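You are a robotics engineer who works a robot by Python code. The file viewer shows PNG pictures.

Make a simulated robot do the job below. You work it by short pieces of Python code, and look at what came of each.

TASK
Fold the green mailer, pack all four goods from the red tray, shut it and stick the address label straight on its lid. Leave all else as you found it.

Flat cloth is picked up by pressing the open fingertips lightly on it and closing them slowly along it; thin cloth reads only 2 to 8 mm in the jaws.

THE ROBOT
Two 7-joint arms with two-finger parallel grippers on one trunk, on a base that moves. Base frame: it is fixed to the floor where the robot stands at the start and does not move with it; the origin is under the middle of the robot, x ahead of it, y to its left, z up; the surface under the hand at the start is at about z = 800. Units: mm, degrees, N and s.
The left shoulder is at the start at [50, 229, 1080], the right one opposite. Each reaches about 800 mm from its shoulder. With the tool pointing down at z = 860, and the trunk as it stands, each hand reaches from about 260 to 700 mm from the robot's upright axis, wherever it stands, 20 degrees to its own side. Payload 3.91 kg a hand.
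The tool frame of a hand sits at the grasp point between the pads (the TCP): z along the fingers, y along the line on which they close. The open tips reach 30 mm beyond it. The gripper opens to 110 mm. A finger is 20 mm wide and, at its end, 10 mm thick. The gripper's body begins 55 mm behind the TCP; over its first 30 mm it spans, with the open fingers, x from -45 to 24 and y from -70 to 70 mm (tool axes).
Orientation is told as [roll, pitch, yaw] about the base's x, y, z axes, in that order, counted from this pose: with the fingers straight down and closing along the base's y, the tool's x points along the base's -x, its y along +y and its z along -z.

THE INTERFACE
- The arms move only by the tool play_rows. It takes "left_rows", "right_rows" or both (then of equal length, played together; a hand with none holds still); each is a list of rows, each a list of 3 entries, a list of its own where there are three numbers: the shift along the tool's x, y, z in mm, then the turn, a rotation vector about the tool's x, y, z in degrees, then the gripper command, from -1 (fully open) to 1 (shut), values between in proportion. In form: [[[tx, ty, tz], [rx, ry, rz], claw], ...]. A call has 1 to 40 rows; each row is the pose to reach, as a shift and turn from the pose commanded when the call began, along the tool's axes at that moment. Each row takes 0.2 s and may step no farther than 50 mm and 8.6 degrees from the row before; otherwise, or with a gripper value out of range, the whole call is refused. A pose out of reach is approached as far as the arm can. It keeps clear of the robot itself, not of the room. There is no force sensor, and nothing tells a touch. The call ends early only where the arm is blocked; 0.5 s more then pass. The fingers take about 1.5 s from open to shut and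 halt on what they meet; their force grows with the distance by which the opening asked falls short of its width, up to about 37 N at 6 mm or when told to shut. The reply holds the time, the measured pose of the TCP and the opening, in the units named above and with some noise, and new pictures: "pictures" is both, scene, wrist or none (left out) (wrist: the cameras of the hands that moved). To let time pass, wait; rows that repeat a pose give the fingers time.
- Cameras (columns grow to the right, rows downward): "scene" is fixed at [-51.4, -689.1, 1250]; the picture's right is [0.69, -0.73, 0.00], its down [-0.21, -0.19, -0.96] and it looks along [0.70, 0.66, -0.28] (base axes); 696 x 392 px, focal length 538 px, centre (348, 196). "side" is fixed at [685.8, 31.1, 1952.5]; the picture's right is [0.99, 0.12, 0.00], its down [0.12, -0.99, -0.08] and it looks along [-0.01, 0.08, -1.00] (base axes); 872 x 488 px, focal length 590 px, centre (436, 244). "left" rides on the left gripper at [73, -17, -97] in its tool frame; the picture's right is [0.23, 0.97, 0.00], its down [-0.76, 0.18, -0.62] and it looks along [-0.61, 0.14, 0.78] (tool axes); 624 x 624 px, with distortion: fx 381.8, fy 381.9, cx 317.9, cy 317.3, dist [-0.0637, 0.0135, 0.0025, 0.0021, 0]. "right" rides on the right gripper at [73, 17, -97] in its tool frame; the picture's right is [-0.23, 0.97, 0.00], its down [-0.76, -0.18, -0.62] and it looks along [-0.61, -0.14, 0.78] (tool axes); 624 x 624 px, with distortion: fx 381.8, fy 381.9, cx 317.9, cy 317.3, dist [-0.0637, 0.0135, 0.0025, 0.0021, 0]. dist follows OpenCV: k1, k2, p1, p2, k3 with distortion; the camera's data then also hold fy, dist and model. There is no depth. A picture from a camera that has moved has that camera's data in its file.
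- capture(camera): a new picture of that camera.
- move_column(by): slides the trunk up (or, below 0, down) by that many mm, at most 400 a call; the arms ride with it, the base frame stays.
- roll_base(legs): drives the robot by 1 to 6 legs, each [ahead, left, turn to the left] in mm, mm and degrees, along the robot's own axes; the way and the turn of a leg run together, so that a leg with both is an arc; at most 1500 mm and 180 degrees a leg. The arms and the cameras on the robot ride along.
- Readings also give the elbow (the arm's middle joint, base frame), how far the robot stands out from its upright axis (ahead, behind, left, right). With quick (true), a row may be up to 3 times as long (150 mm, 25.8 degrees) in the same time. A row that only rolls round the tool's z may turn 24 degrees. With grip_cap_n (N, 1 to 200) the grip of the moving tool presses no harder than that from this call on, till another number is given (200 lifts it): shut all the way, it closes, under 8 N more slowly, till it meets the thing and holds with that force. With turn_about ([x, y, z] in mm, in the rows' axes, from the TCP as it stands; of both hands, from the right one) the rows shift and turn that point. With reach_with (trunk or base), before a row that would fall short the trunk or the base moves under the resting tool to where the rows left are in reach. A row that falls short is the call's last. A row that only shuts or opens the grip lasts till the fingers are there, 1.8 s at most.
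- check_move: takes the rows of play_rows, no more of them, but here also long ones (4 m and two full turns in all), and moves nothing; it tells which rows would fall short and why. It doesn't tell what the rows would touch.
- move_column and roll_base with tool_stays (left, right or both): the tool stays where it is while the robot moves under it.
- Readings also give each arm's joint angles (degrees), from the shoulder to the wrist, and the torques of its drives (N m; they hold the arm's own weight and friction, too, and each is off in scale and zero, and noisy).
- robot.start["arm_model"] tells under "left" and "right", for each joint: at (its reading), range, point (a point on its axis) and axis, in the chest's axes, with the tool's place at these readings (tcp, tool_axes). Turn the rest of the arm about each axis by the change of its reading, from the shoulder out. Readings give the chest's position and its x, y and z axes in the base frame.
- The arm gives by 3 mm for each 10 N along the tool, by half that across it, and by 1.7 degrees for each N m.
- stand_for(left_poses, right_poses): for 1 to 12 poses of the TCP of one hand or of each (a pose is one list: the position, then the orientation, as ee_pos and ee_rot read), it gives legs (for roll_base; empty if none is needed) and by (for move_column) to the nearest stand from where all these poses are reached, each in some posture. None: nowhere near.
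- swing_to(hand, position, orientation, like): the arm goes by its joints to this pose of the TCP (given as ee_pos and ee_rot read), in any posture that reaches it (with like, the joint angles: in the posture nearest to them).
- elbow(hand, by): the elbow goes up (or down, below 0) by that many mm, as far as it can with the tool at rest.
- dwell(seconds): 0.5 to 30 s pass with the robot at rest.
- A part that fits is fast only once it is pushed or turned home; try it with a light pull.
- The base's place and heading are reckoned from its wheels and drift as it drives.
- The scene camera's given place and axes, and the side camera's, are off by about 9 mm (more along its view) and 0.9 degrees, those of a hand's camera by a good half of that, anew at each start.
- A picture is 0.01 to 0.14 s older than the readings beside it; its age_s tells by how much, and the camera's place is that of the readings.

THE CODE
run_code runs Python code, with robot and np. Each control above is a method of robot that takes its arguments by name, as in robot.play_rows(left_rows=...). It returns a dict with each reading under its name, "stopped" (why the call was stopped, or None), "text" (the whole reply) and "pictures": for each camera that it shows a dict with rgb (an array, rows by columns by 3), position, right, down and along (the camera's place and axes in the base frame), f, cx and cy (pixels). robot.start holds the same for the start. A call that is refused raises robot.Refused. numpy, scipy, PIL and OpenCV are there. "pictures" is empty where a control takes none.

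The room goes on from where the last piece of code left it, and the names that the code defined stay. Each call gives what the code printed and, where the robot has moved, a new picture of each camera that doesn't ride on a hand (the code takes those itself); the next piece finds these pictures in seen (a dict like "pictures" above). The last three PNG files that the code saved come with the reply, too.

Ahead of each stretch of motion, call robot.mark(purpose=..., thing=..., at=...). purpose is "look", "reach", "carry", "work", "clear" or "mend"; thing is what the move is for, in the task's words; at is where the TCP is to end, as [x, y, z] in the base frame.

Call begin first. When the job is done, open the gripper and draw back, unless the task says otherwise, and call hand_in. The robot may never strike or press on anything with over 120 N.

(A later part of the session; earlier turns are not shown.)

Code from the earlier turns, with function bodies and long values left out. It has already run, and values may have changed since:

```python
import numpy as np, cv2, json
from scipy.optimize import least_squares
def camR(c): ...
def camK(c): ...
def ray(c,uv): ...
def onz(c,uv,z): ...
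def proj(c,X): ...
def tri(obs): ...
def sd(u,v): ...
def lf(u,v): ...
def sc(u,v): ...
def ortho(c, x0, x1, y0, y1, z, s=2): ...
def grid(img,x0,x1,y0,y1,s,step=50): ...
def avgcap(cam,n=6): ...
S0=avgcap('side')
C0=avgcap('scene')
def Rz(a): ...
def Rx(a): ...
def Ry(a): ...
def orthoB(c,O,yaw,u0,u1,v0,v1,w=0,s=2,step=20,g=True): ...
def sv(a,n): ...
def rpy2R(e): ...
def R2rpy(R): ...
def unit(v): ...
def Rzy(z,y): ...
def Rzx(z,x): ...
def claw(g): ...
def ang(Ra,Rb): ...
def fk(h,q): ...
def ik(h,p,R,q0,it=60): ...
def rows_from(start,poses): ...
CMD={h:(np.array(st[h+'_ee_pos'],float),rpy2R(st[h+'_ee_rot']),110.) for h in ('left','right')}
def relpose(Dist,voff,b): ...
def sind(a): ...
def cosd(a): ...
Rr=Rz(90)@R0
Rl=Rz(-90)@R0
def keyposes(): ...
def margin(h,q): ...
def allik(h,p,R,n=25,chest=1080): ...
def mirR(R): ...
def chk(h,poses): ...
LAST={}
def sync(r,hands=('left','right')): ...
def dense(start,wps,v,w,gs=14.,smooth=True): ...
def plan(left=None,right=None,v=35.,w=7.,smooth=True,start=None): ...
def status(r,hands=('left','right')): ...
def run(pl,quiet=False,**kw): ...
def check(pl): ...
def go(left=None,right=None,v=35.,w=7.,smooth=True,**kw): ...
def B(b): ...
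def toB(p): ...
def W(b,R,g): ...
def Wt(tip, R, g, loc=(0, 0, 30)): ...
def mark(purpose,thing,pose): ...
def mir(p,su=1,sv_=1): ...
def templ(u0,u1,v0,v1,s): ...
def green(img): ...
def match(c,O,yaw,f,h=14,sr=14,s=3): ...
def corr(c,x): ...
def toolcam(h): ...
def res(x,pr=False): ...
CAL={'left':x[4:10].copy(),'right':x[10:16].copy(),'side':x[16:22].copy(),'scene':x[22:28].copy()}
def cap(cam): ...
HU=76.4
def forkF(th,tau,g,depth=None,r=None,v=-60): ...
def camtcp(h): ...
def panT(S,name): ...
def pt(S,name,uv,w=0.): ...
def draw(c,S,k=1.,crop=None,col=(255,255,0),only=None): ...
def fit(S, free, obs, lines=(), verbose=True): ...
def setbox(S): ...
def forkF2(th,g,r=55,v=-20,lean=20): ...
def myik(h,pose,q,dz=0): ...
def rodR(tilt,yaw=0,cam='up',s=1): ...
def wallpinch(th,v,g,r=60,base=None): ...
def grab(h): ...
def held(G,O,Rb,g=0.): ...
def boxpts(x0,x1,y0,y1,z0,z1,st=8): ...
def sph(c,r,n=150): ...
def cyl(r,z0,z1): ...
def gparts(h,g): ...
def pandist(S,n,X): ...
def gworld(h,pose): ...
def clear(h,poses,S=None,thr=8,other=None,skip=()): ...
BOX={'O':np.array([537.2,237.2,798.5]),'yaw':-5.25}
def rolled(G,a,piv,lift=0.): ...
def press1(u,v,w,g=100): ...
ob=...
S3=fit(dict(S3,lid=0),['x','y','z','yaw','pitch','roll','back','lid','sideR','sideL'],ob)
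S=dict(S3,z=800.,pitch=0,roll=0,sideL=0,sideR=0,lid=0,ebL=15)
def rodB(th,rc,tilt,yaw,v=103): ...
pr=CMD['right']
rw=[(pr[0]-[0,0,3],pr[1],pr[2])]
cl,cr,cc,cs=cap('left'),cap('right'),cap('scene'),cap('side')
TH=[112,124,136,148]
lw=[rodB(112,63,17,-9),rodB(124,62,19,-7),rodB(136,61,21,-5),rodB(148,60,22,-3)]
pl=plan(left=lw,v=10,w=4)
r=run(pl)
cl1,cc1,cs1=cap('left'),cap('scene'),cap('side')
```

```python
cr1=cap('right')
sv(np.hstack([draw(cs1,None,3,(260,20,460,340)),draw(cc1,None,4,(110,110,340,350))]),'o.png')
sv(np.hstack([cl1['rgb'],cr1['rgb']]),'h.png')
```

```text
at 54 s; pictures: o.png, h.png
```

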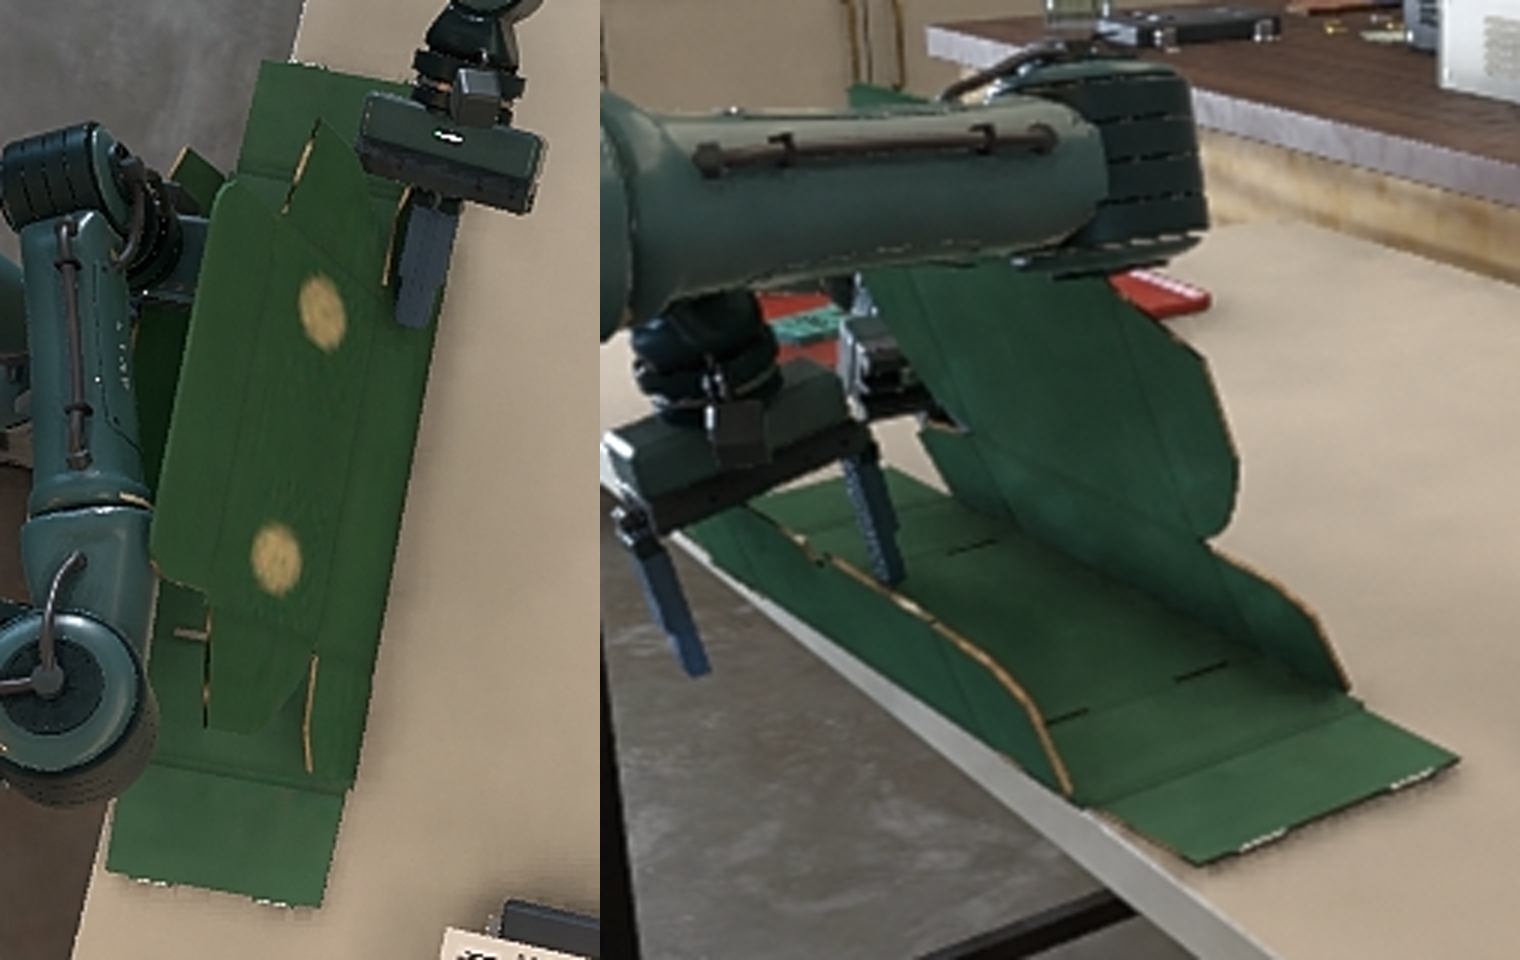

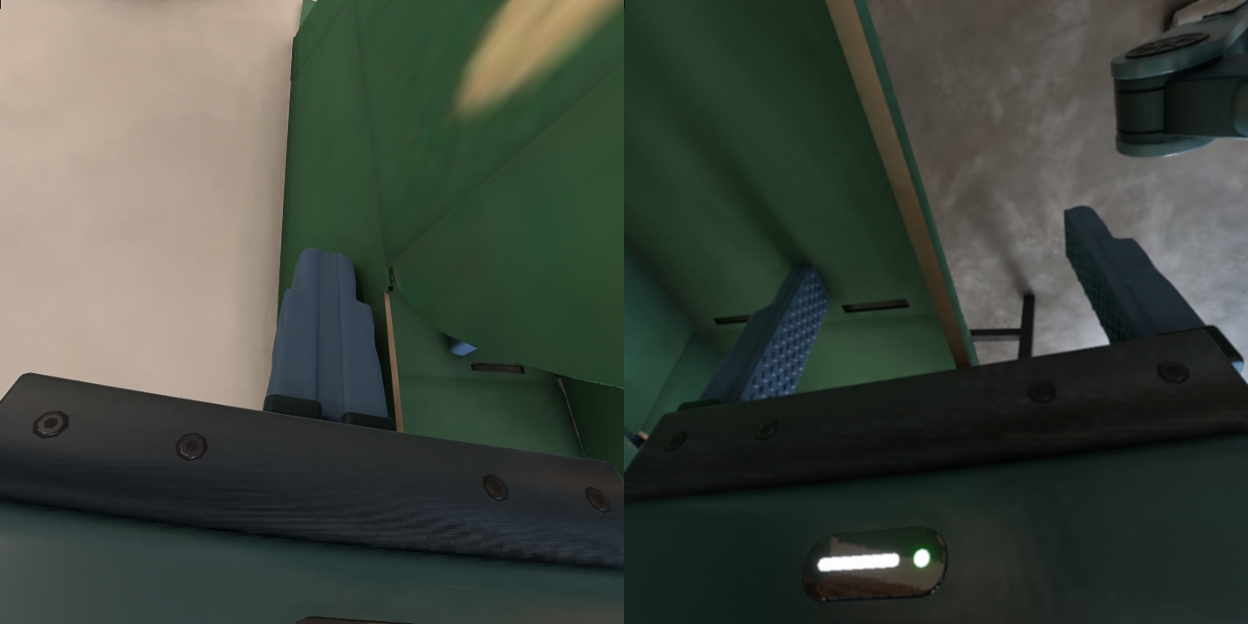

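```python
def px(u,v,k,o,off=0): return (o[0]+(u-off)/k-0.5+0.5/k,o[1]+v/k-0.5+0.5/k)
a=lambda u,v:px(u,v,3,(260,20)); b=lambda u,v:px(u,v,4,(110,110),600)
ob=[(cs1,'inR',(-70,-274),a(106,869)),(cs1,'inR',(70,-274),a(321,908)),(cs1,'inL',(-70,274),a(261,60)),(cs1,'dustR',(270,-174),a(207,726)),(cs1,'dustL',(270,174),a(318,119)),(cs1,'back',(150.5,-116.5),a(315,655)),(cs1,'ebR',(132,-188),a(310,771)),(cs1,'efL',(-132,188),a(187,147)),
(cc1,'inR',(-70,-274),b(1199,862)),(cc1,'inR',(70,-274),b(1460,760)),(cc1,'dustR',(270,-174),b(1203,357)),(cc1,'back',(150.5,-116.5),b(1211,545)),(cc1,'ebR',(132,-188),b(1315,618)),(cc1,'front',(-150,-116.5),b(933,622)),(cc1,'front',(-140,0),b(820,566)),
(cl1,'base',(-25,115.7),(471,371),1),(cl1,'base',(-56,115.7),(524,374),1),(cl1,'back',(150.5,116.5),(388,291)),(cr1,'base',(-25,115.7),(221,313),1),(cr1,'base',(-56,115.7),(285,307),1)]
S4=fit(dict(S,back=125,lid=-10),['x','y','z','yaw','pitch','roll','back','lid','front'],ob)
S4=fit(S4,['tuck'],[],[(cs1,'tuck',(367,85),(367,-85),a(185,350))])
S4=fit(S4,['ebL'],[],[(cl1,'ebL',(148,116.5),(145,162),(397,400))])
print(clear('left',[CMD['left']],S4,6)); print(clear('right',[CMD['right']],S4,10))
sv(np.hstack([draw(cs1,S4,2,(260,20,460,340)),draw(cc1,S4,8/3,(110,110,340,350))]),'o.png')
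```

```text
{'x': 519.1, 'y': 234.3, 'z': 800.0, 'yaw': -3.1, 'pitch': 0.7, 'roll': 0.0, 'back': 115.5, 'lid': -6.3, 'front': 67.8} res [ 0.3  0.5 -0.  -0.1  0.6 -0.  -0.5 -0.5  0.8 -0.4  0.1 -0.9 -0.1 -0.4 -0.4 -0.   1.1  1.2  0.6  0.9  0.2  0.5 -0.3 -0.4 -0.6 -1.  -0.8 -0.8  0.2 -0.6  1.
  0.5  0.4  0.5  0.  -0.1  0.1 -1.  -1.3 -0.3]
{'tuck': -1.7} res [-0.]
{'ebL': 6.0} res [0.]
f+/back -1@0[0-0]; f+/ebL -1@0[0-0]; f-/back -1@0[0-0]; f-/ebL 3@0[0-0]; body/ebL 5@0[0-0]
f+/table -26@0[0-0]; f-/table -7@0[0-0]; f-/base -1@0[0-0]; body/front 2@0[0-0]; body/efL 1@0[0-0]
at 54 s; pictures: o.png
```

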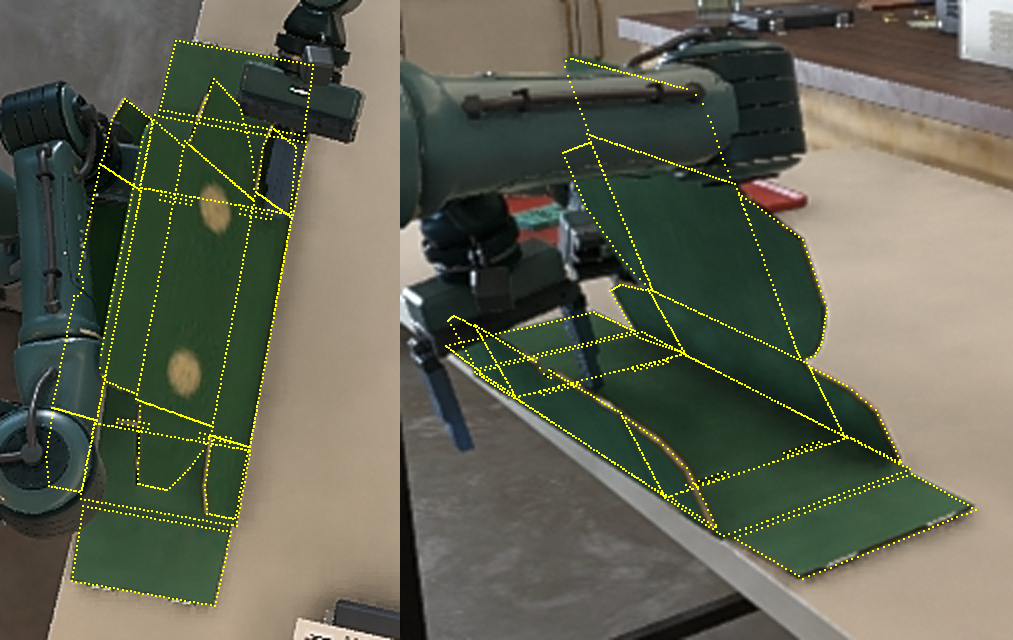

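```python
def gparts(h,g):
    s=-1 if h=='left' else 1
    F=lambda k:np.vstack([boxpts(-10,10,k*g/2,k*(g/2+10),8,30,4),boxpts(-10,10,k*g/2,k*(g/2+17),-55,8,6)])
    yb=max(57,g/2+17)
    return {'f+':F(1),'f-':F(-1),'body':np.vstack([boxpts(-45,24,-yb,yb,-85,-55),boxpts(-45,32,-57,57,-115,-85)]),'cam':sph((82,s*19,-109),23),'wrist':np.vstack([cyl(38,-160,-115),sph((0,0,-190),54,250)])}
S=dict(S4,pitch=0,roll=0,z=800.,tuck=0); setbox(S)
def earF(u,v,w,g,tilt=13,yaw=0):  # pad-side tip edge of the front finger
    return Wt((u,v,w),rodR(tilt,yaw),g,(0,g/2,30))
lw=[rodB(105,56,18,-6),rodB(85,56,15,-6),rodB(66,56,14,-4,v=108),earF(131,135,38,0),earF(126,163,35,0)]
pl=plan(left=lw,v=14,w=4); assert check(pl)
print(clear('left',pl['left'][-3:],dict(S,back=58,lid=-2),6))
mark('reach','green mailer',lw[-1])
r=run(pl); status(r,['right'])
cl,cc,cs=cap('left'),cap('scene'),cap('side')
S=dict(S,back=58,lid=-2)
sv(np.hstack([draw(cl,S),draw(cc,S,2.4375,(110,100,390,356))]),'h.png')
```

```text
clear
TEXT ["left joints allow a turn about the tool's z of: [260.0, -100.0]"]
t 57.2
  left box [125.4 191.   42.2] err [-0.6 -1.3  0.5] rot [-0.  -0.2  0. ] gap 0.1 q [45, 46, -54, 67, 142, -72, 82] tau [16.9, 4.34, 7.32, 2.76, 0.89, -0.08, 0.06]
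  right box [-77.2 101.5  22.4] err [-2.1  2.1  8.5] rot [-0.1 -2.  -0.3] gap 99.7 q [86, -7, -104, 102, 72, -81, 22] tau [6.5, 0.33, 0.75, -1.08, -0.09, 0.79, -0.09]
at 57 s; pictures: scene, side, h.png
```

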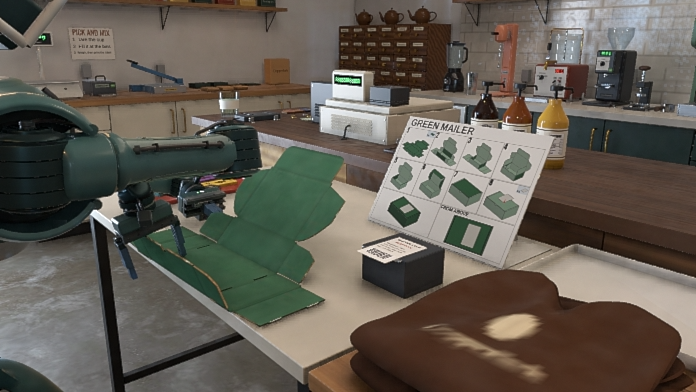

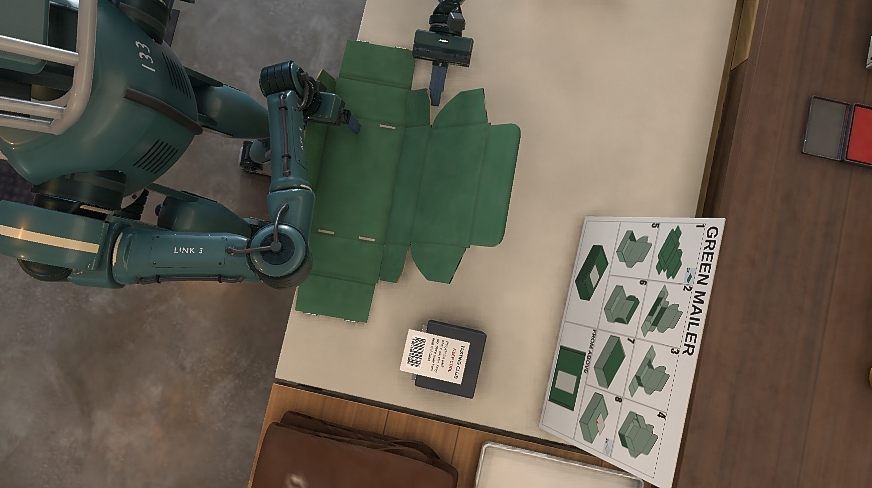

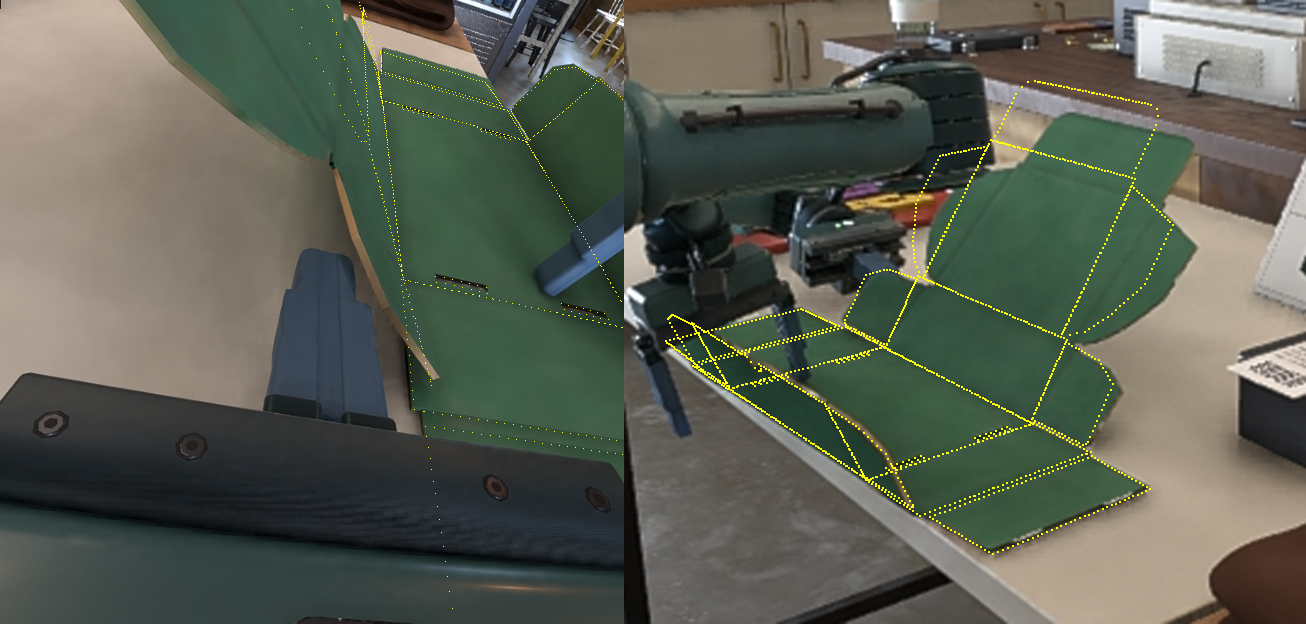

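```python
b=lambda u,v:px(u,v,2.4375,(110,100),624)
S=fit(S,['back','lid'],[(cl,'back',(150.5,116.5),(334,166)),(cl,'dustL',(270,174),(169,62)),(cs,'dustR',(270,-174),(449,283)),(cs,'dustL',(270,174),(484,88)),(cc,'dustR',(270,-174),b(1197,247))])
K=[(112,165,36,20,52,5),(92,158,44,50,55,30),(74,143,52,80,56,60),(58,121,54,94,54,88),(50,103,52,80,53,105),(48,91,48,55,67,120),(57,83,45,28,82,145),(75.5,80,45,0,90,178)]
lw=[earF(*k[:4],tilt=12) for k in K]
print(clear('left',lw,[dict(S,back=k[4],ebL=k[5]) for k in K],5,other=CMD['right']))
pl=plan(left=lw,v=11,w=4); assert check(pl); print(len(pl['left']))
pl['left']+= [pl['left'][-1]]
mark('work','green mailer',lw[-1])
r=run(pl); status(r,['right'])
cl,cc,cs=cap('left'),cap('scene'),cap('side')
S=dict(S,back=90,ebL=178)
sv(np.hstack([draw(cl,S),draw(cc,S,2.4375,(110,100,390,356))]),'h.png')
```

```text
{'back': 103.8, 'lid': -90.6} res [176.1  -2.7  -1.2  -0.3 -20.3  -3.4 -22.4   3.9 -13.2  21.1]
f+/ebL -1@4[0-7]; f-/dustL -1@4[1-6]; f-/lid -1@4[4-5]; f-/back -1@6[5-7]; f-/ebL -1@7[5-7]; body/dustL 1@7[6-7]; f+/back -0@7[7-7]
17
TEXT ["left joints allow a turn about the tool's z of: [270.0, -90.0]"]
t 61.1
  left box [ 74.  110.7  52.6] err [-1.5  1.4  1.4] rot [-0.  -0.2 -0.5] gap 6.9 q [40, 49, -57, 88, 141, -56, 88] tau [14.34, 1.4, 6.96, 4.09, 0.85, 0.2, 0.0]
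  right box [-77.  101.6  22.4] err [-1.9  2.3  8.5] rot [-0.1 -2.1 -0.4] gap 99.8 q [86, -7, -104, 102, 72, -81, 22] tau [6.34, 0.0, 1.02, -1.0, -0.04, 0.98, -0.12]
at 61 s; pictures: scene, side, h.png
```

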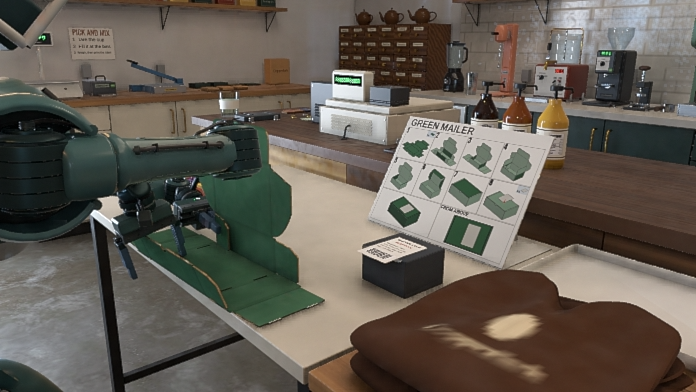

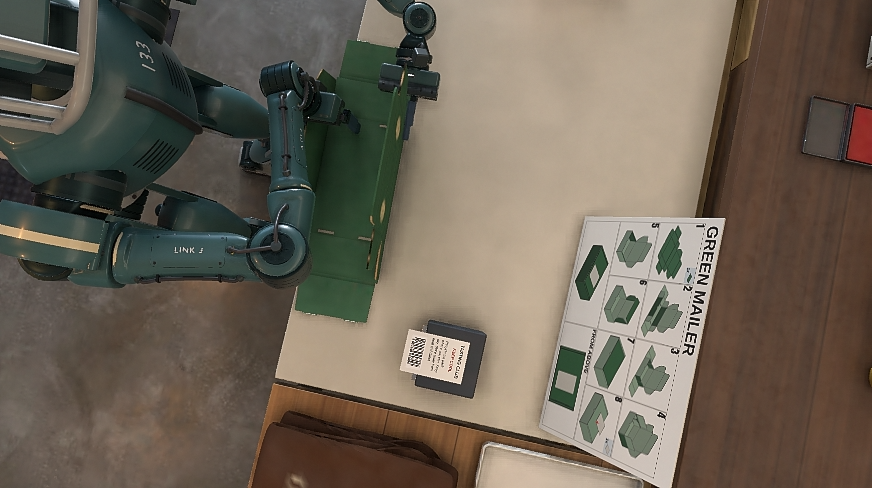

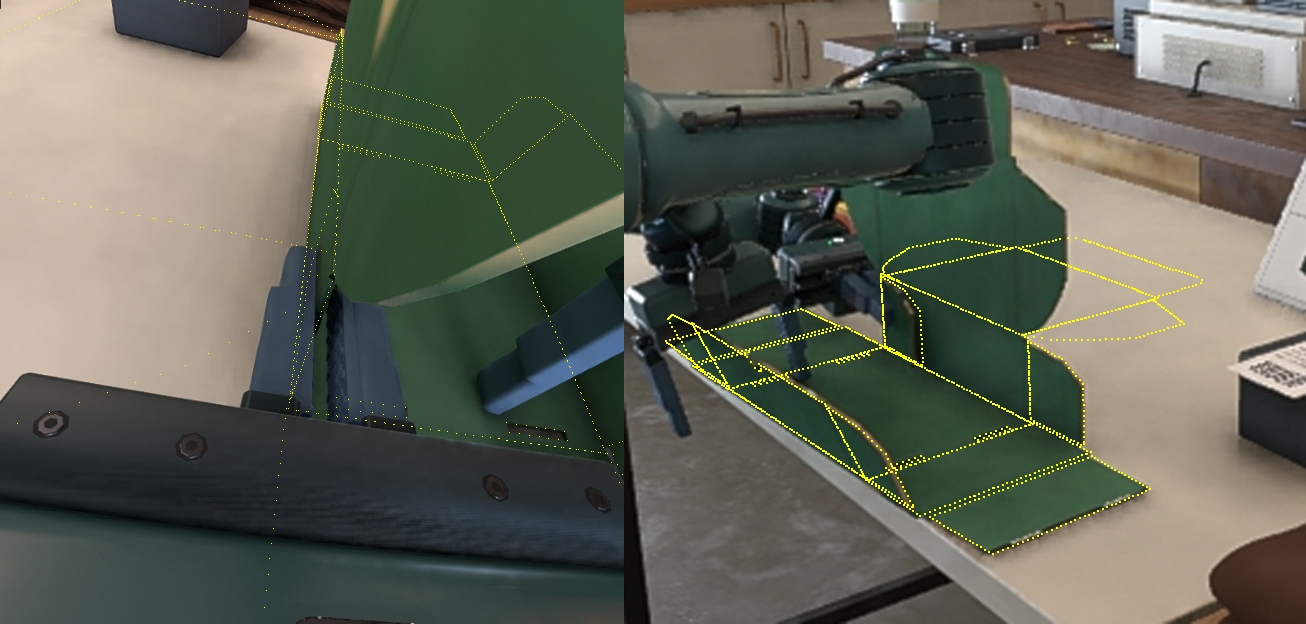

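```python
S.update(back=90,lid=-3,ebL=174)
S0c,C0c=corr(S0,CAL['side']),corr(C0,CAL['scene'])
LAB=[tri([(S0c,sd(*p)),(C0c,sc(*q))]) for p,q in (((415,898),(950,441)),((389,1020),(1057,493)),((575,1063),(1227,433)),((600,938),(1122,388)))]
for l_ in LAB: print(l_)
LABP=np.array([l_[0] for l_ in LAB])
BLK=np.array([tri([(S0c,sd(*p)),(C0c,sc(*q))])[0] for p,q in (((434,1067),(1138,487)),((608,1107),(1299,436)),((650,917),(1128,372)))]); print(BLK)
GL=grab('left')
Oold,yold=BOX['O'].copy(),BOX['yaw']
pr=CMD['right']
BOX={'O':np.array([125.6,260,798.5])+Rz(-5.25)@[440,40,0],'yaw':-5.25}
S.update(x=BOX['O'][0],y=BOX['O'][1],yaw=-5.25); print(BOX,[toB(p) for p in LABP],[toB(p) for p in BLK])
lw=[held(GL,BOX['O']+[0,0,0.3],Rz(BOX['yaw']))]
p1=plan(right=[(pr[0]+[0,0,40],pr[1],100.)],v=20)
rw=[forkF2(66,50,r=54,v=45,lean=0)]; rw=[(rw[0][0]+Rz(BOX['yaw'])@[-8,0,0],rw[0][1],50.)]
st1=dict(CMD,right=p1['right'][-1])
p2=plan(left=lw,right=rw,v=16,w=4,start=st1)
pl={'left':[CMD['left']]*len(p1['right'])+p2['left'],'right':p1['right']+p2['right']}
TH=[68,80,92,110,130,150,162,172]
wp=[forkF2(a,36,v=45,lean=0,r=56) for a in TH]
wp[-1]=(wp[-1][0]-[0,0,3],wp[-1][1],36.)
print(check(pl),clear('right',wp,[dict(S,front=t) for t in TH],8,other=lw[0]))
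```

```text
(array([658.1, -43.4, 873.7]), [array([0.3, 0.4]), array([-0.4,  0. ])])
(array([ 650.5, -117.2,  871.6]), [array([-0.1, -0.2]), array([ 0.2, -0. ])])
(array([ 764.8, -128.9,  871.7]), [array([-0.3, -0.6]), array([ 0.6, -0.1])])
(array([773.1, -54.9, 873.1]), [array([0.5, 0.8]), array([-0.8,  0.1])])
[[ 680.3 -140.9  872.6]
 [ 788.2 -153.5  870.3]
 [ 801.5  -38.1  870.2]]
{'O': array([567.4, 259.6, 798.5]), 'yaw': -5.25} [array([ 118.1, -293.4,   75.2]), array([ 117.2, -367.5,   73.1]), array([ 232.1, -368.8,   73.2]), array([ 233.6, -294.3,   74.6])] [array([ 149. , -388.4,   74.1]), array([ 257.7, -391.1,   71.8]), array([ 260.3, -275. ,   71.7])]
True f+/front -1@6[0-7]; f+/table 7@7[7-7]; f+/base 4@7[7-7]; f-/table 7@7[7-7]; f-/base 4@7[7-7]
at 61 s; pictures: scene, side
```

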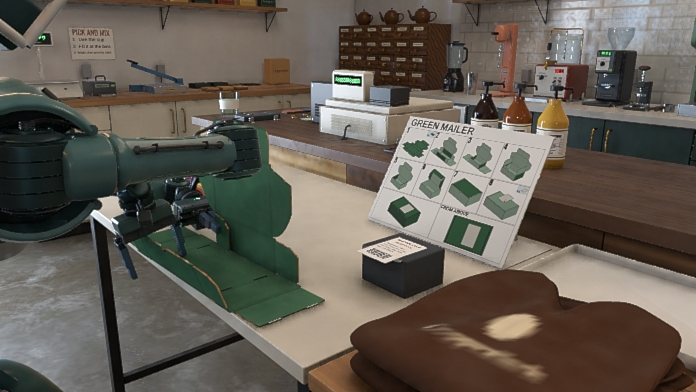

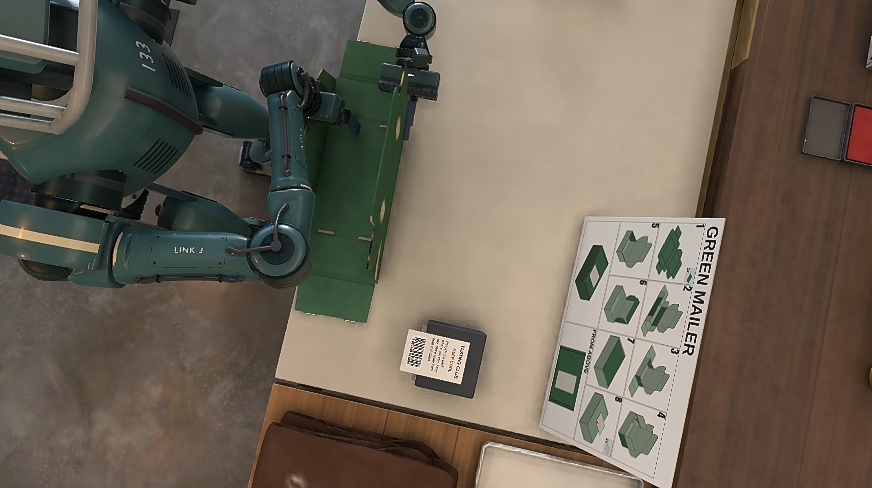

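```python
mark('carry','green mailer',lw[-1])
r=run(pl)
mark('work','green mailer',wp[-1])
pl=plan(right=wp,v=13,w=5); assert check(pl)
r=run(pl); status(r,['left'])
c1=cap('scene'); c1r=cap('right')
rw=[forkF2(130,44,v=40,lean=0,r=70),Wt((-78,10,80),Rr,44),Wt((-92,-60,92),Rr,24),Wt((-112,-160,75),Rr,0),Wt((-108,-176,32),Rr,0)]
pl=plan(right=rw,v=26,w=5); assert check(pl)
print(clear('right',pl['right'],dict(S,front=88),4))
mark('reach','green mailer',rw[-1])
r=run(pl)
cr,cc,cs=cap('right'),cap('scene'),cap('side')
S['front']=88
sv(np.hstack([draw(c1r,dict(S,front=172)),draw(c1,dict(S,front=172),2.4375,(110,100,390,356))]),'o.png')
sv(np.hstack([draw(cr,S),draw(cc,S,2.4375,(110,100,390,356))]),'h.png')
```

```text
TEXT ["left joints allow a turn about the tool's z of: [270.0, -90.0]", "right joints allow a turn about the tool's z of: [170.0, -170.0]"]
t 63.1
  left box [ 75.9 108.7  52. ] err [ 0.4 -0.6  0.5] rot [-0.   0.1 -0.1] gap 7.2 q [47, 42, -56, 70, 141, -68, 86] tau [16.07, 3.93, 6.88, 2.56, 0.36, 0.34, -0.17]
  right box [-89.3  45.6  77.8] err [ 1.2  0.6 -0.4] rot [0.2 0.  0.2] gap 50.2 q [88, 1, -94, 97, 88, -85, 6] tau [12.36, -1.28, 6.29, 1.17, -0.14, -0.11, 0.14]
TEXT ["right joints allow a turn about the tool's z of: [180.0, -160.0]"]
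t 65.8
  right box [-9.9 46.4 60.9] err [-6.8  1.4 24.1] rot [0.5 2.4 0.8] gap 38.7 q [86, -1, -94, 77, 90, -85, -13] tau [-1.0, 1.09, -7.72, -4.21, -4.48, 2.59, 0.2]
  left box [ 75.8 109.4  52.8] err [0.3 0.1 1.3] rot [ 0.4 -0.7  0.5] gap 6.7 q [47, 42, -56, 71, 140, -67, 86] tau [15.76, 3.07, 5.86, 4.81, 0.96, -0.83, 0.23]
f+/front 3@3[3-3]
TEXT ["right joints allow a turn about the tool's z of: [180.0, -160.0]"]
t 69.7
  right box [-106.7 -177.3   61. ] err [ 1.3 -1.3 -1. ] rot [ 0.1 -0.1 -0.2] gap 0.1 q [87, 45, -98, 128, 82, -84, -6] tau [10.79, 0.02, 5.45, 1.98, -0.1, -0.13, 0.16]
at 70 s; pictures: scene, side, o.png, h.png
```

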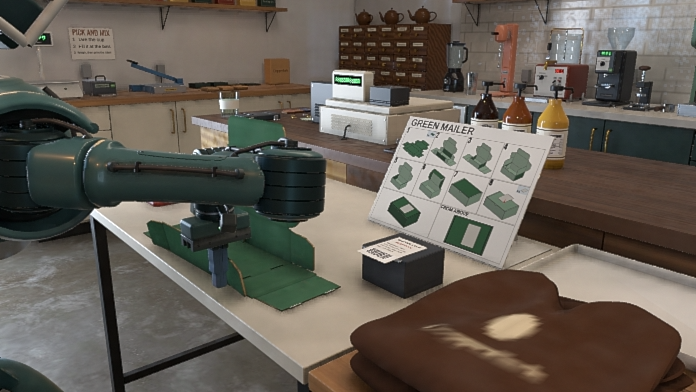

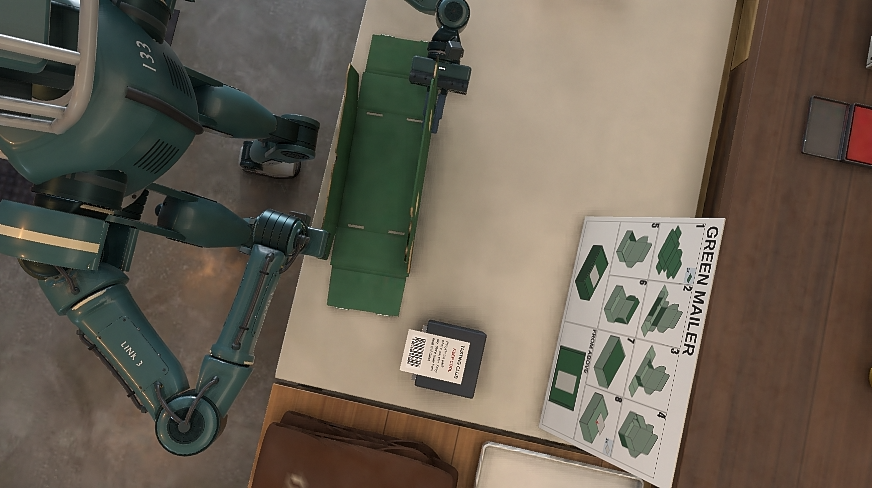

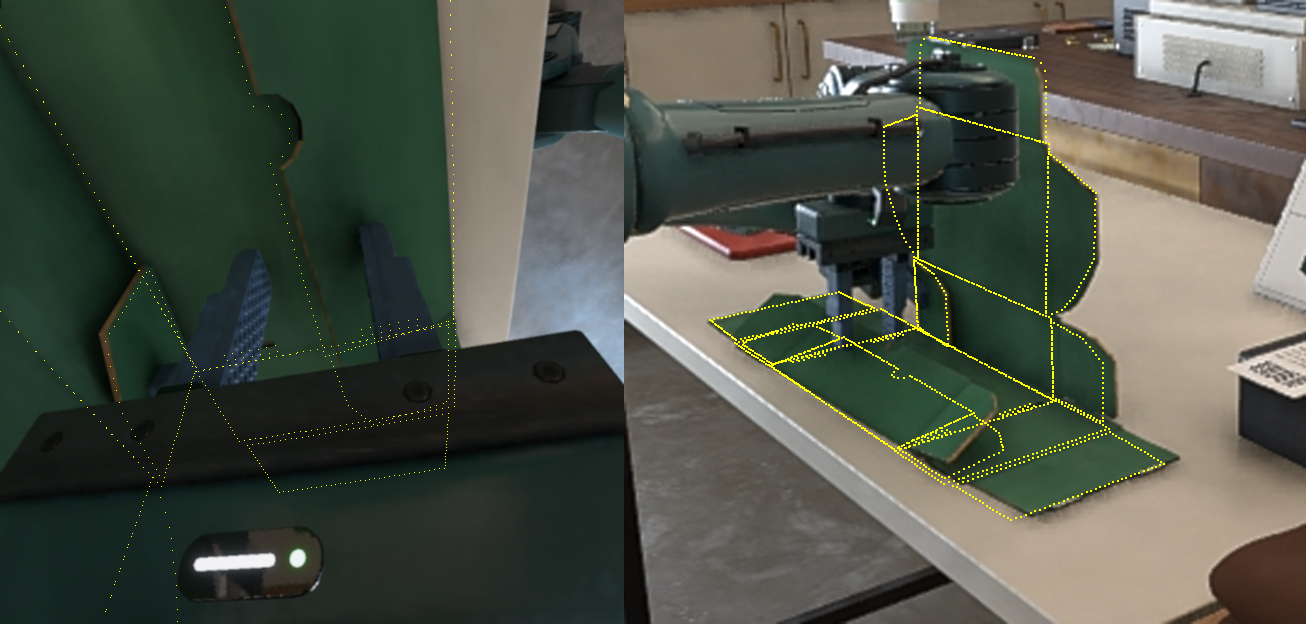

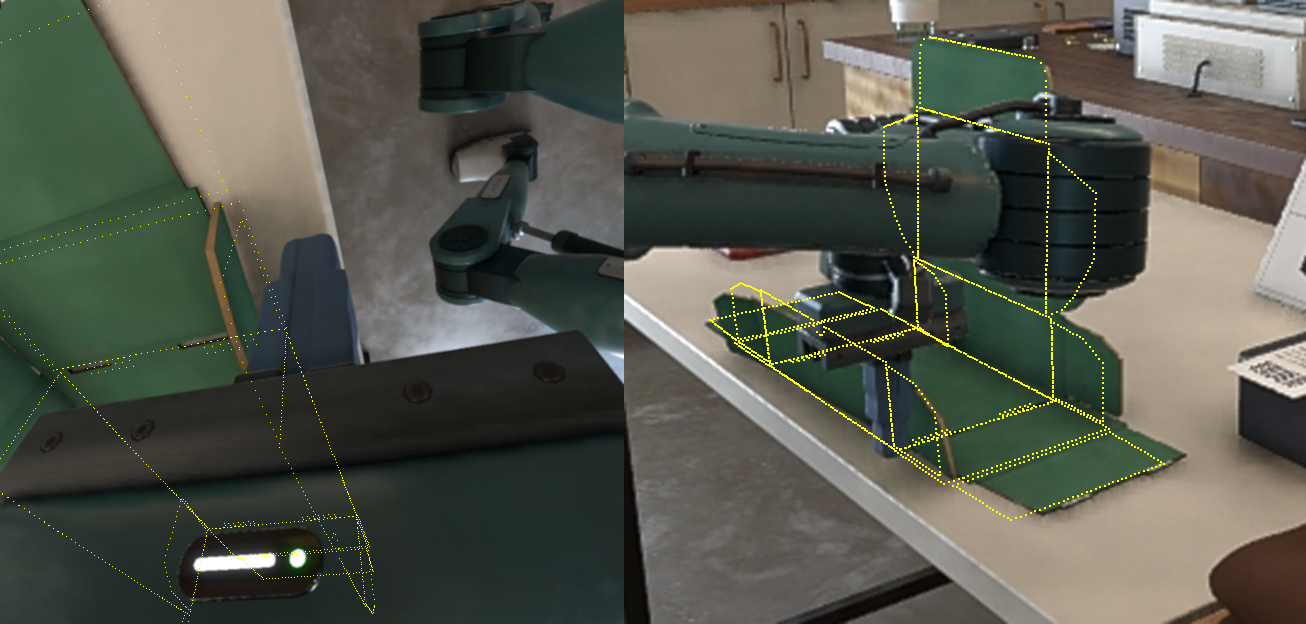

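```python
sv(np.hstack([draw(cs,None,3,(300,20,500,340)),draw(cc,None,4,(130,110,360,350))]),'o.png')
sv(draw(cr,None,2,(0,100,400,420)),'h.png')
```

```text
at 70 s; pictures: o.png, h.png
```

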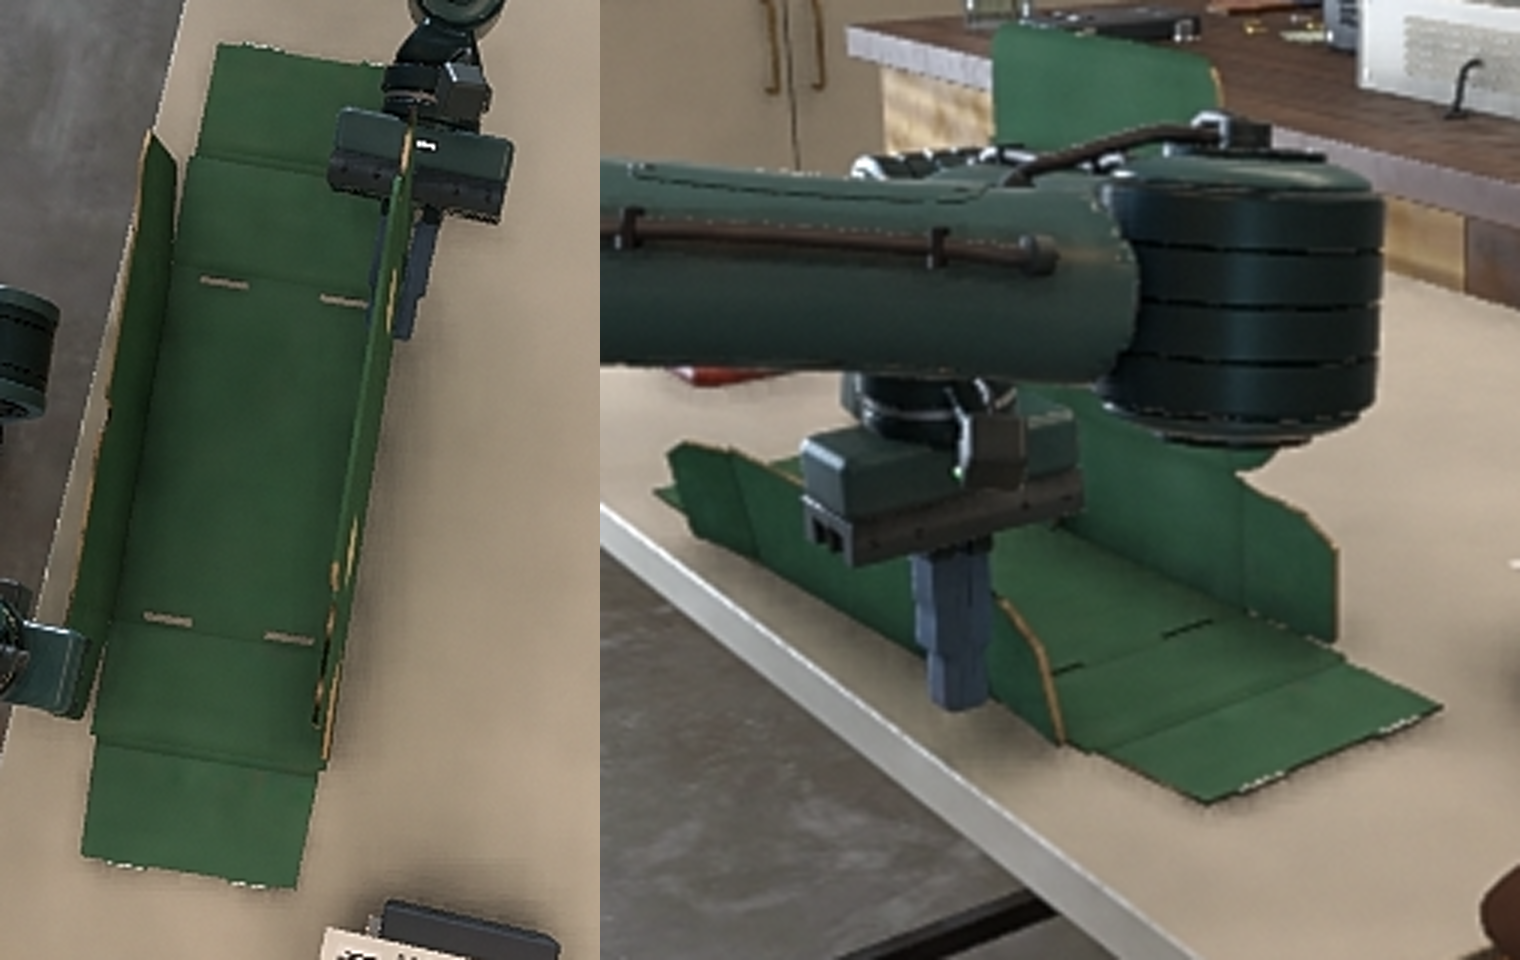

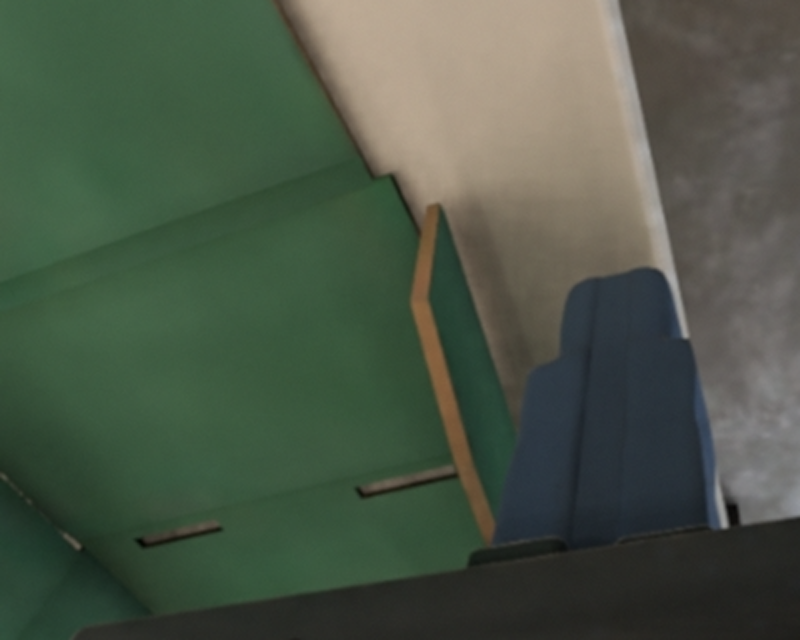

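```python
a=lambda u,v:px(u,v,3,(300,20)); b=lambda u,v:px(u,v,4,(130,110),600); h_=lambda u,v:px(u,v,2,(0,100))
ob=[(cs,'inR',(-70,-274),a(82,855)),(cs,'inR',(70,-274),a(297,889)),(cs,'inL',(-70,274),a(218,43)),(cs,'base',(-40.5,113.3),a(224,283)),(cs,'base',(-40.5,-113.3),a(168,619)),(cs,'base',(40.5,-113.3),a(289,638)),(cs,'efL',(-132,188),a(150,131)),(cs,'front',(-140,0),a(109,412)),(cs,'dustR',(270,-174),a(315,724)),
(cc,'inR',(-70,-274),b(1208,801)),(cc,'inR',(70,-274),b(1443,708)),(cc,'ebR',(132,-188),b(1336,547)),(cc,'back',(150.5,-116.5),b(1238,474)),(cc,'efR',(-132,-188),b(1041,652)),(cc,'front',(-150,116.5),b(729,448)),(cc,'efL',(-132,188),b(667,455)),
(cr,'sideR',(-77,-194.5),h_(392,175),1),(cr,'efR',(-132,-188),h_(434,205)),(cr,'efR',(-145,-162),h_(420,300)),(cr,'base',(25,-111),h_(221,531),1),(cr,'base',(-25,-111),h_(361,498),1)]
S5=fit(dict(S,front=78,efR=-5,efL=-5),['x','y','z','yaw','pitch','roll','back','lid','front','efR','efL','ebR','sideR'],ob)
sv(np.hstack([draw(cs,S5,2,(300,20,500,340)),draw(cc,S5,8/3,(130,110,360,350))]),'o.png')
```

```text
{'x': 574.9, 'y': 252.8, 'z': 803.9, 'yaw': -1.9, 'pitch': -11.1, 'roll': 5.6, 'back': 87.6, 'lid': -12.7, 'front': 87.1, 'efR': -8.2, 'efL': -4.4, 'ebR': -2.7, 'sideR': 13.1} res [  1.2  -0.7  -1.3  -0.9  -2.4  -2.7  -0.7  -0.9   3.1   0.6   1.9  -0.5  -1.6   2.    0.3   6.2  -0.3   9.8   0.6   0.7  -0.9 -12.9   0.3   0.5  -0.3  -0.4
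   3.7  14.8   0.9   1.    0.7  -3.1  -0.9  -2.4  -0.5   2.5  24.9  28.3  -1.5  -0.9   0.9 -11. ]
at 70 s; pictures: o.png
```

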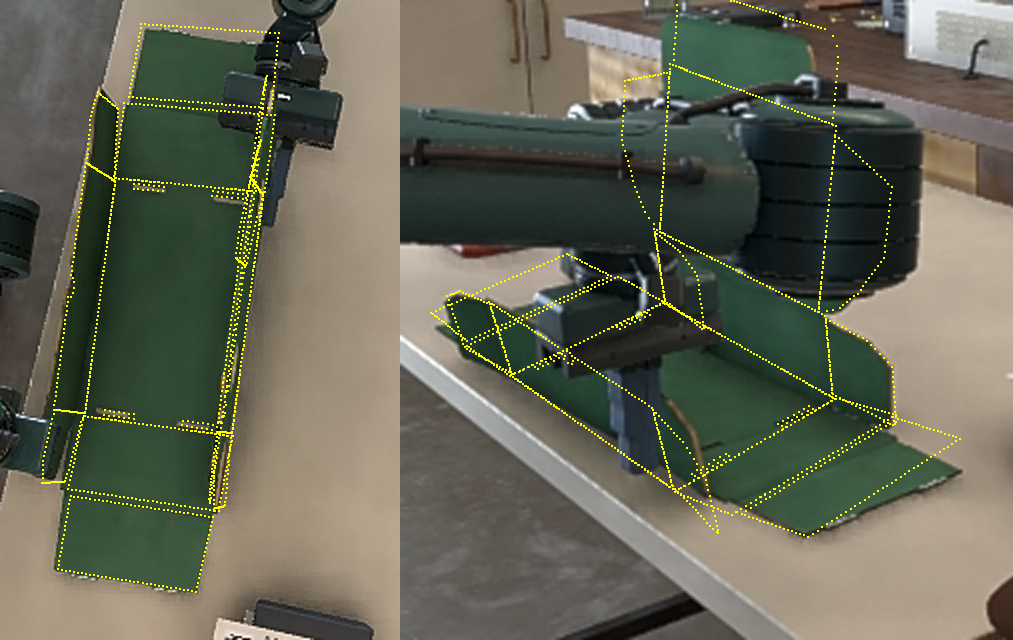

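```python
def fit(S,free,obs,lines=(),verbose=True):
    x0=np.array([S.get(k,0) for k in free],float)
    def rs(d):
        T=dict(S); T.update(zip(free,x0+d)); o=[]
        for ob in obs: o+=list(proj(ob[0],pt(T,ob[1],ob[2],ob[4] if len(ob)>4 else 0))[0]-ob[3])
        for ln in lines:
            w=ln[5] if len(ln)>5 else 0; c=ln[0]
            n=unit(np.cross(pt(T,ln[1],ln[2],w)-c['position'],pt(T,ln[1],ln[3],w)-c['position']))
            o.append(c['f']*(n@ray(c,[ln[4]])[0]))
        return np.r_[o,d*0.02]
    jac=lambda d:np.array([(rs(d+e*1e-3)-rs(d-e*1e-3))/2e-3 for e in np.eye(len(d))]).T
    so=least_squares(rs,np.zeros(len(free)),jac=jac,max_nfev=30)
    so=least_squares(rs,so.x,jac=jac,loss='soft_l1',f_scale=2.,max_nfev=60)
    T=dict(S); T.update(zip(free,map(float,x0+so.x)))
    if verbose: print({k:round(T[k],1) for k in free},'res',np.round(so.fun[:-len(free)]).astype(int).tolist())
    return T
S5=fit(dict(S,front=78,efR=-5,efL=-5),['x','y','z','yaw','pitch','roll','back','lid','front','efR','efL','ebR','sideR'],ob)
sv(np.hstack([draw(cs,S5,2,(300,20,500,340)),draw(cc,S5,8/3,(130,110,360,350))]),'o.png')
```

```text
{'x': 574.9, 'y': 252.8, 'z': 803.9, 'yaw': -1.9, 'pitch': -11.1, 'roll': 5.6, 'back': 87.6, 'lid': -12.6, 'front': 87.1, 'efR': -8.2, 'efL': -4.4, 'ebR': -2.6, 'sideR': 13.1} res [1, -1, -1, -1, -2, -3, -1, -1, 3, 1, 2, -1, -2, 2, 0, 6, 0, 10, 1, 1, -1, -13, 0, 1, 0, 0, 4, 15, 1, 1, 1, -3, -1, -2, 0, 3, 25, 28, -1, -1, 1, -11]
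at 70 s; pictures: o.png
```

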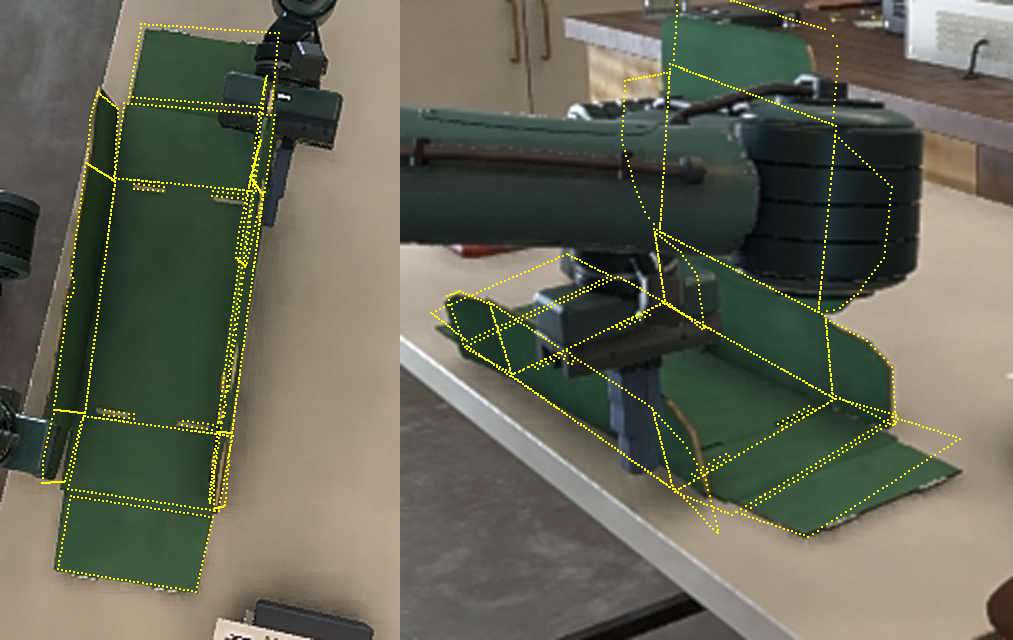

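```python
ob[17]=(cr,'efR',(-81,-188),h_(434,205)); ob[18]=(cr,'efR',(-132,-188),h_(420,300))
S5=fit(dict(S,front=78,efR=-5,efL=-5),['x','y','z','yaw','pitch','roll','back','lid','front','efR','efL','ebR','sideR'],ob)
print(toB([S5['x'],S5['y'],S5['z']]))
```

```text
{'x': 573.6, 'y': 252.5, 'z': 800.6, 'yaw': -2.2, 'pitch': -0.7, 'roll': 0.0, 'back': 91.3, 'lid': -3.0, 'front': 79.4, 'efR': -6.3, 'efL': -7.6, 'ebR': -2.5, 'sideR': -0.4} res [0, 0, -1, 0, 1, 1, 0, 0, 0, 0, 0, 0, 0, 0, 0, 2, 0, -1, 0, 2, 0, 0, 0, -1, 0, 0, 0, -1, 1, 0, 0, -1, -1, 1, -1, -1, 0, 0, 0, 0, 1, 0]
[ 6.8 -6.4  2.1]
at 70 s; pictures: none, as the robot has not moved
```

```python
S=dict(S5,z=800.2,pitch=0,roll=0,sideR=0,back=90.5); setbox(S)
def earFront(n,v,g,th=79.4,r=32,s=-1):
    base=Rr if s<0 else Rl
    R=Ry(-(90-th))@base
    P_=np.array([-HU,v,1.5])+r*np.array([-cosd(th),0,sind(th)])+n*np.array([sind(th),0,cosd(th)])
    return Wt(P_,R,g,(-10,s*g/2,30))
K=[(-20,-166,0,-6),(12,-159,14,30),(31,-142,42,60),(41,-118,54,90),(42,-94,54,120),(25,-77,34,148),(0,-70,0,172)]
rw=[earFront(*k[:3]) for k in K]
print(toB(CMD['right'][0]),toB(rw[0][0]))
print(clear('right',rw,[dict(S,efR=k[3]) for k in K],5))
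pl=plan(right=rw,v=13,w=5); assert check(pl)
pl['right']+=[pl['right'][-1]]*2
mark('work','green mailer',rw[-1])
r=run(pl)
c1=cap('right')
up=[earFront(22,-66,44,r=45),earFront(22,-60,44,r=100)]
mark('clear','green mailer',up[-1])
r=go(right=up,v=22)
cr,cc,cs=cap('right'),cap('scene'),cap('side')
S['efR']=88
sv(np.hstack([draw(c1,dict(S,efR=172)),draw(cr,S)]),'h.png')
```

```text
[-123.6 -163.3   62. ] [-107.5 -176.    58.8]
f-/efR -1@6[0-6]; f+/front -1@6[6-6]; f+/efR 3@6[6-6]; f-/front -1@6[6-6]
TEXT ["right joints allow a turn about the tool's z of: [180.0, -180.0]"]
t 73.2
  right box [-87.3 -80.   62.7] err [ 0.5 -0.   0.3] rot [ 0.   0.1 -0.7] gap 8.5 q [87, 27, -97, 122, 73, -85, 4] tau [11.41, -1.62, 6.19, 2.63, -0.27, 0.5, -0.31]
TEXT ["right joints allow a turn about the tool's z of: [170.0, -170.0]"]
t 75.2
  right box [-101.7  -70.   129.1] err [-1.4  0.  -0.2] rot [ 0.   0.1 -0.1] gap 44.0 q [94, 26, -90, 124, 83, -91, 5] tau [11.12, -0.43, 5.56, 0.25, -0.33, -0.08, 0.06]
at 75 s; pictures: scene, side, h.png
```

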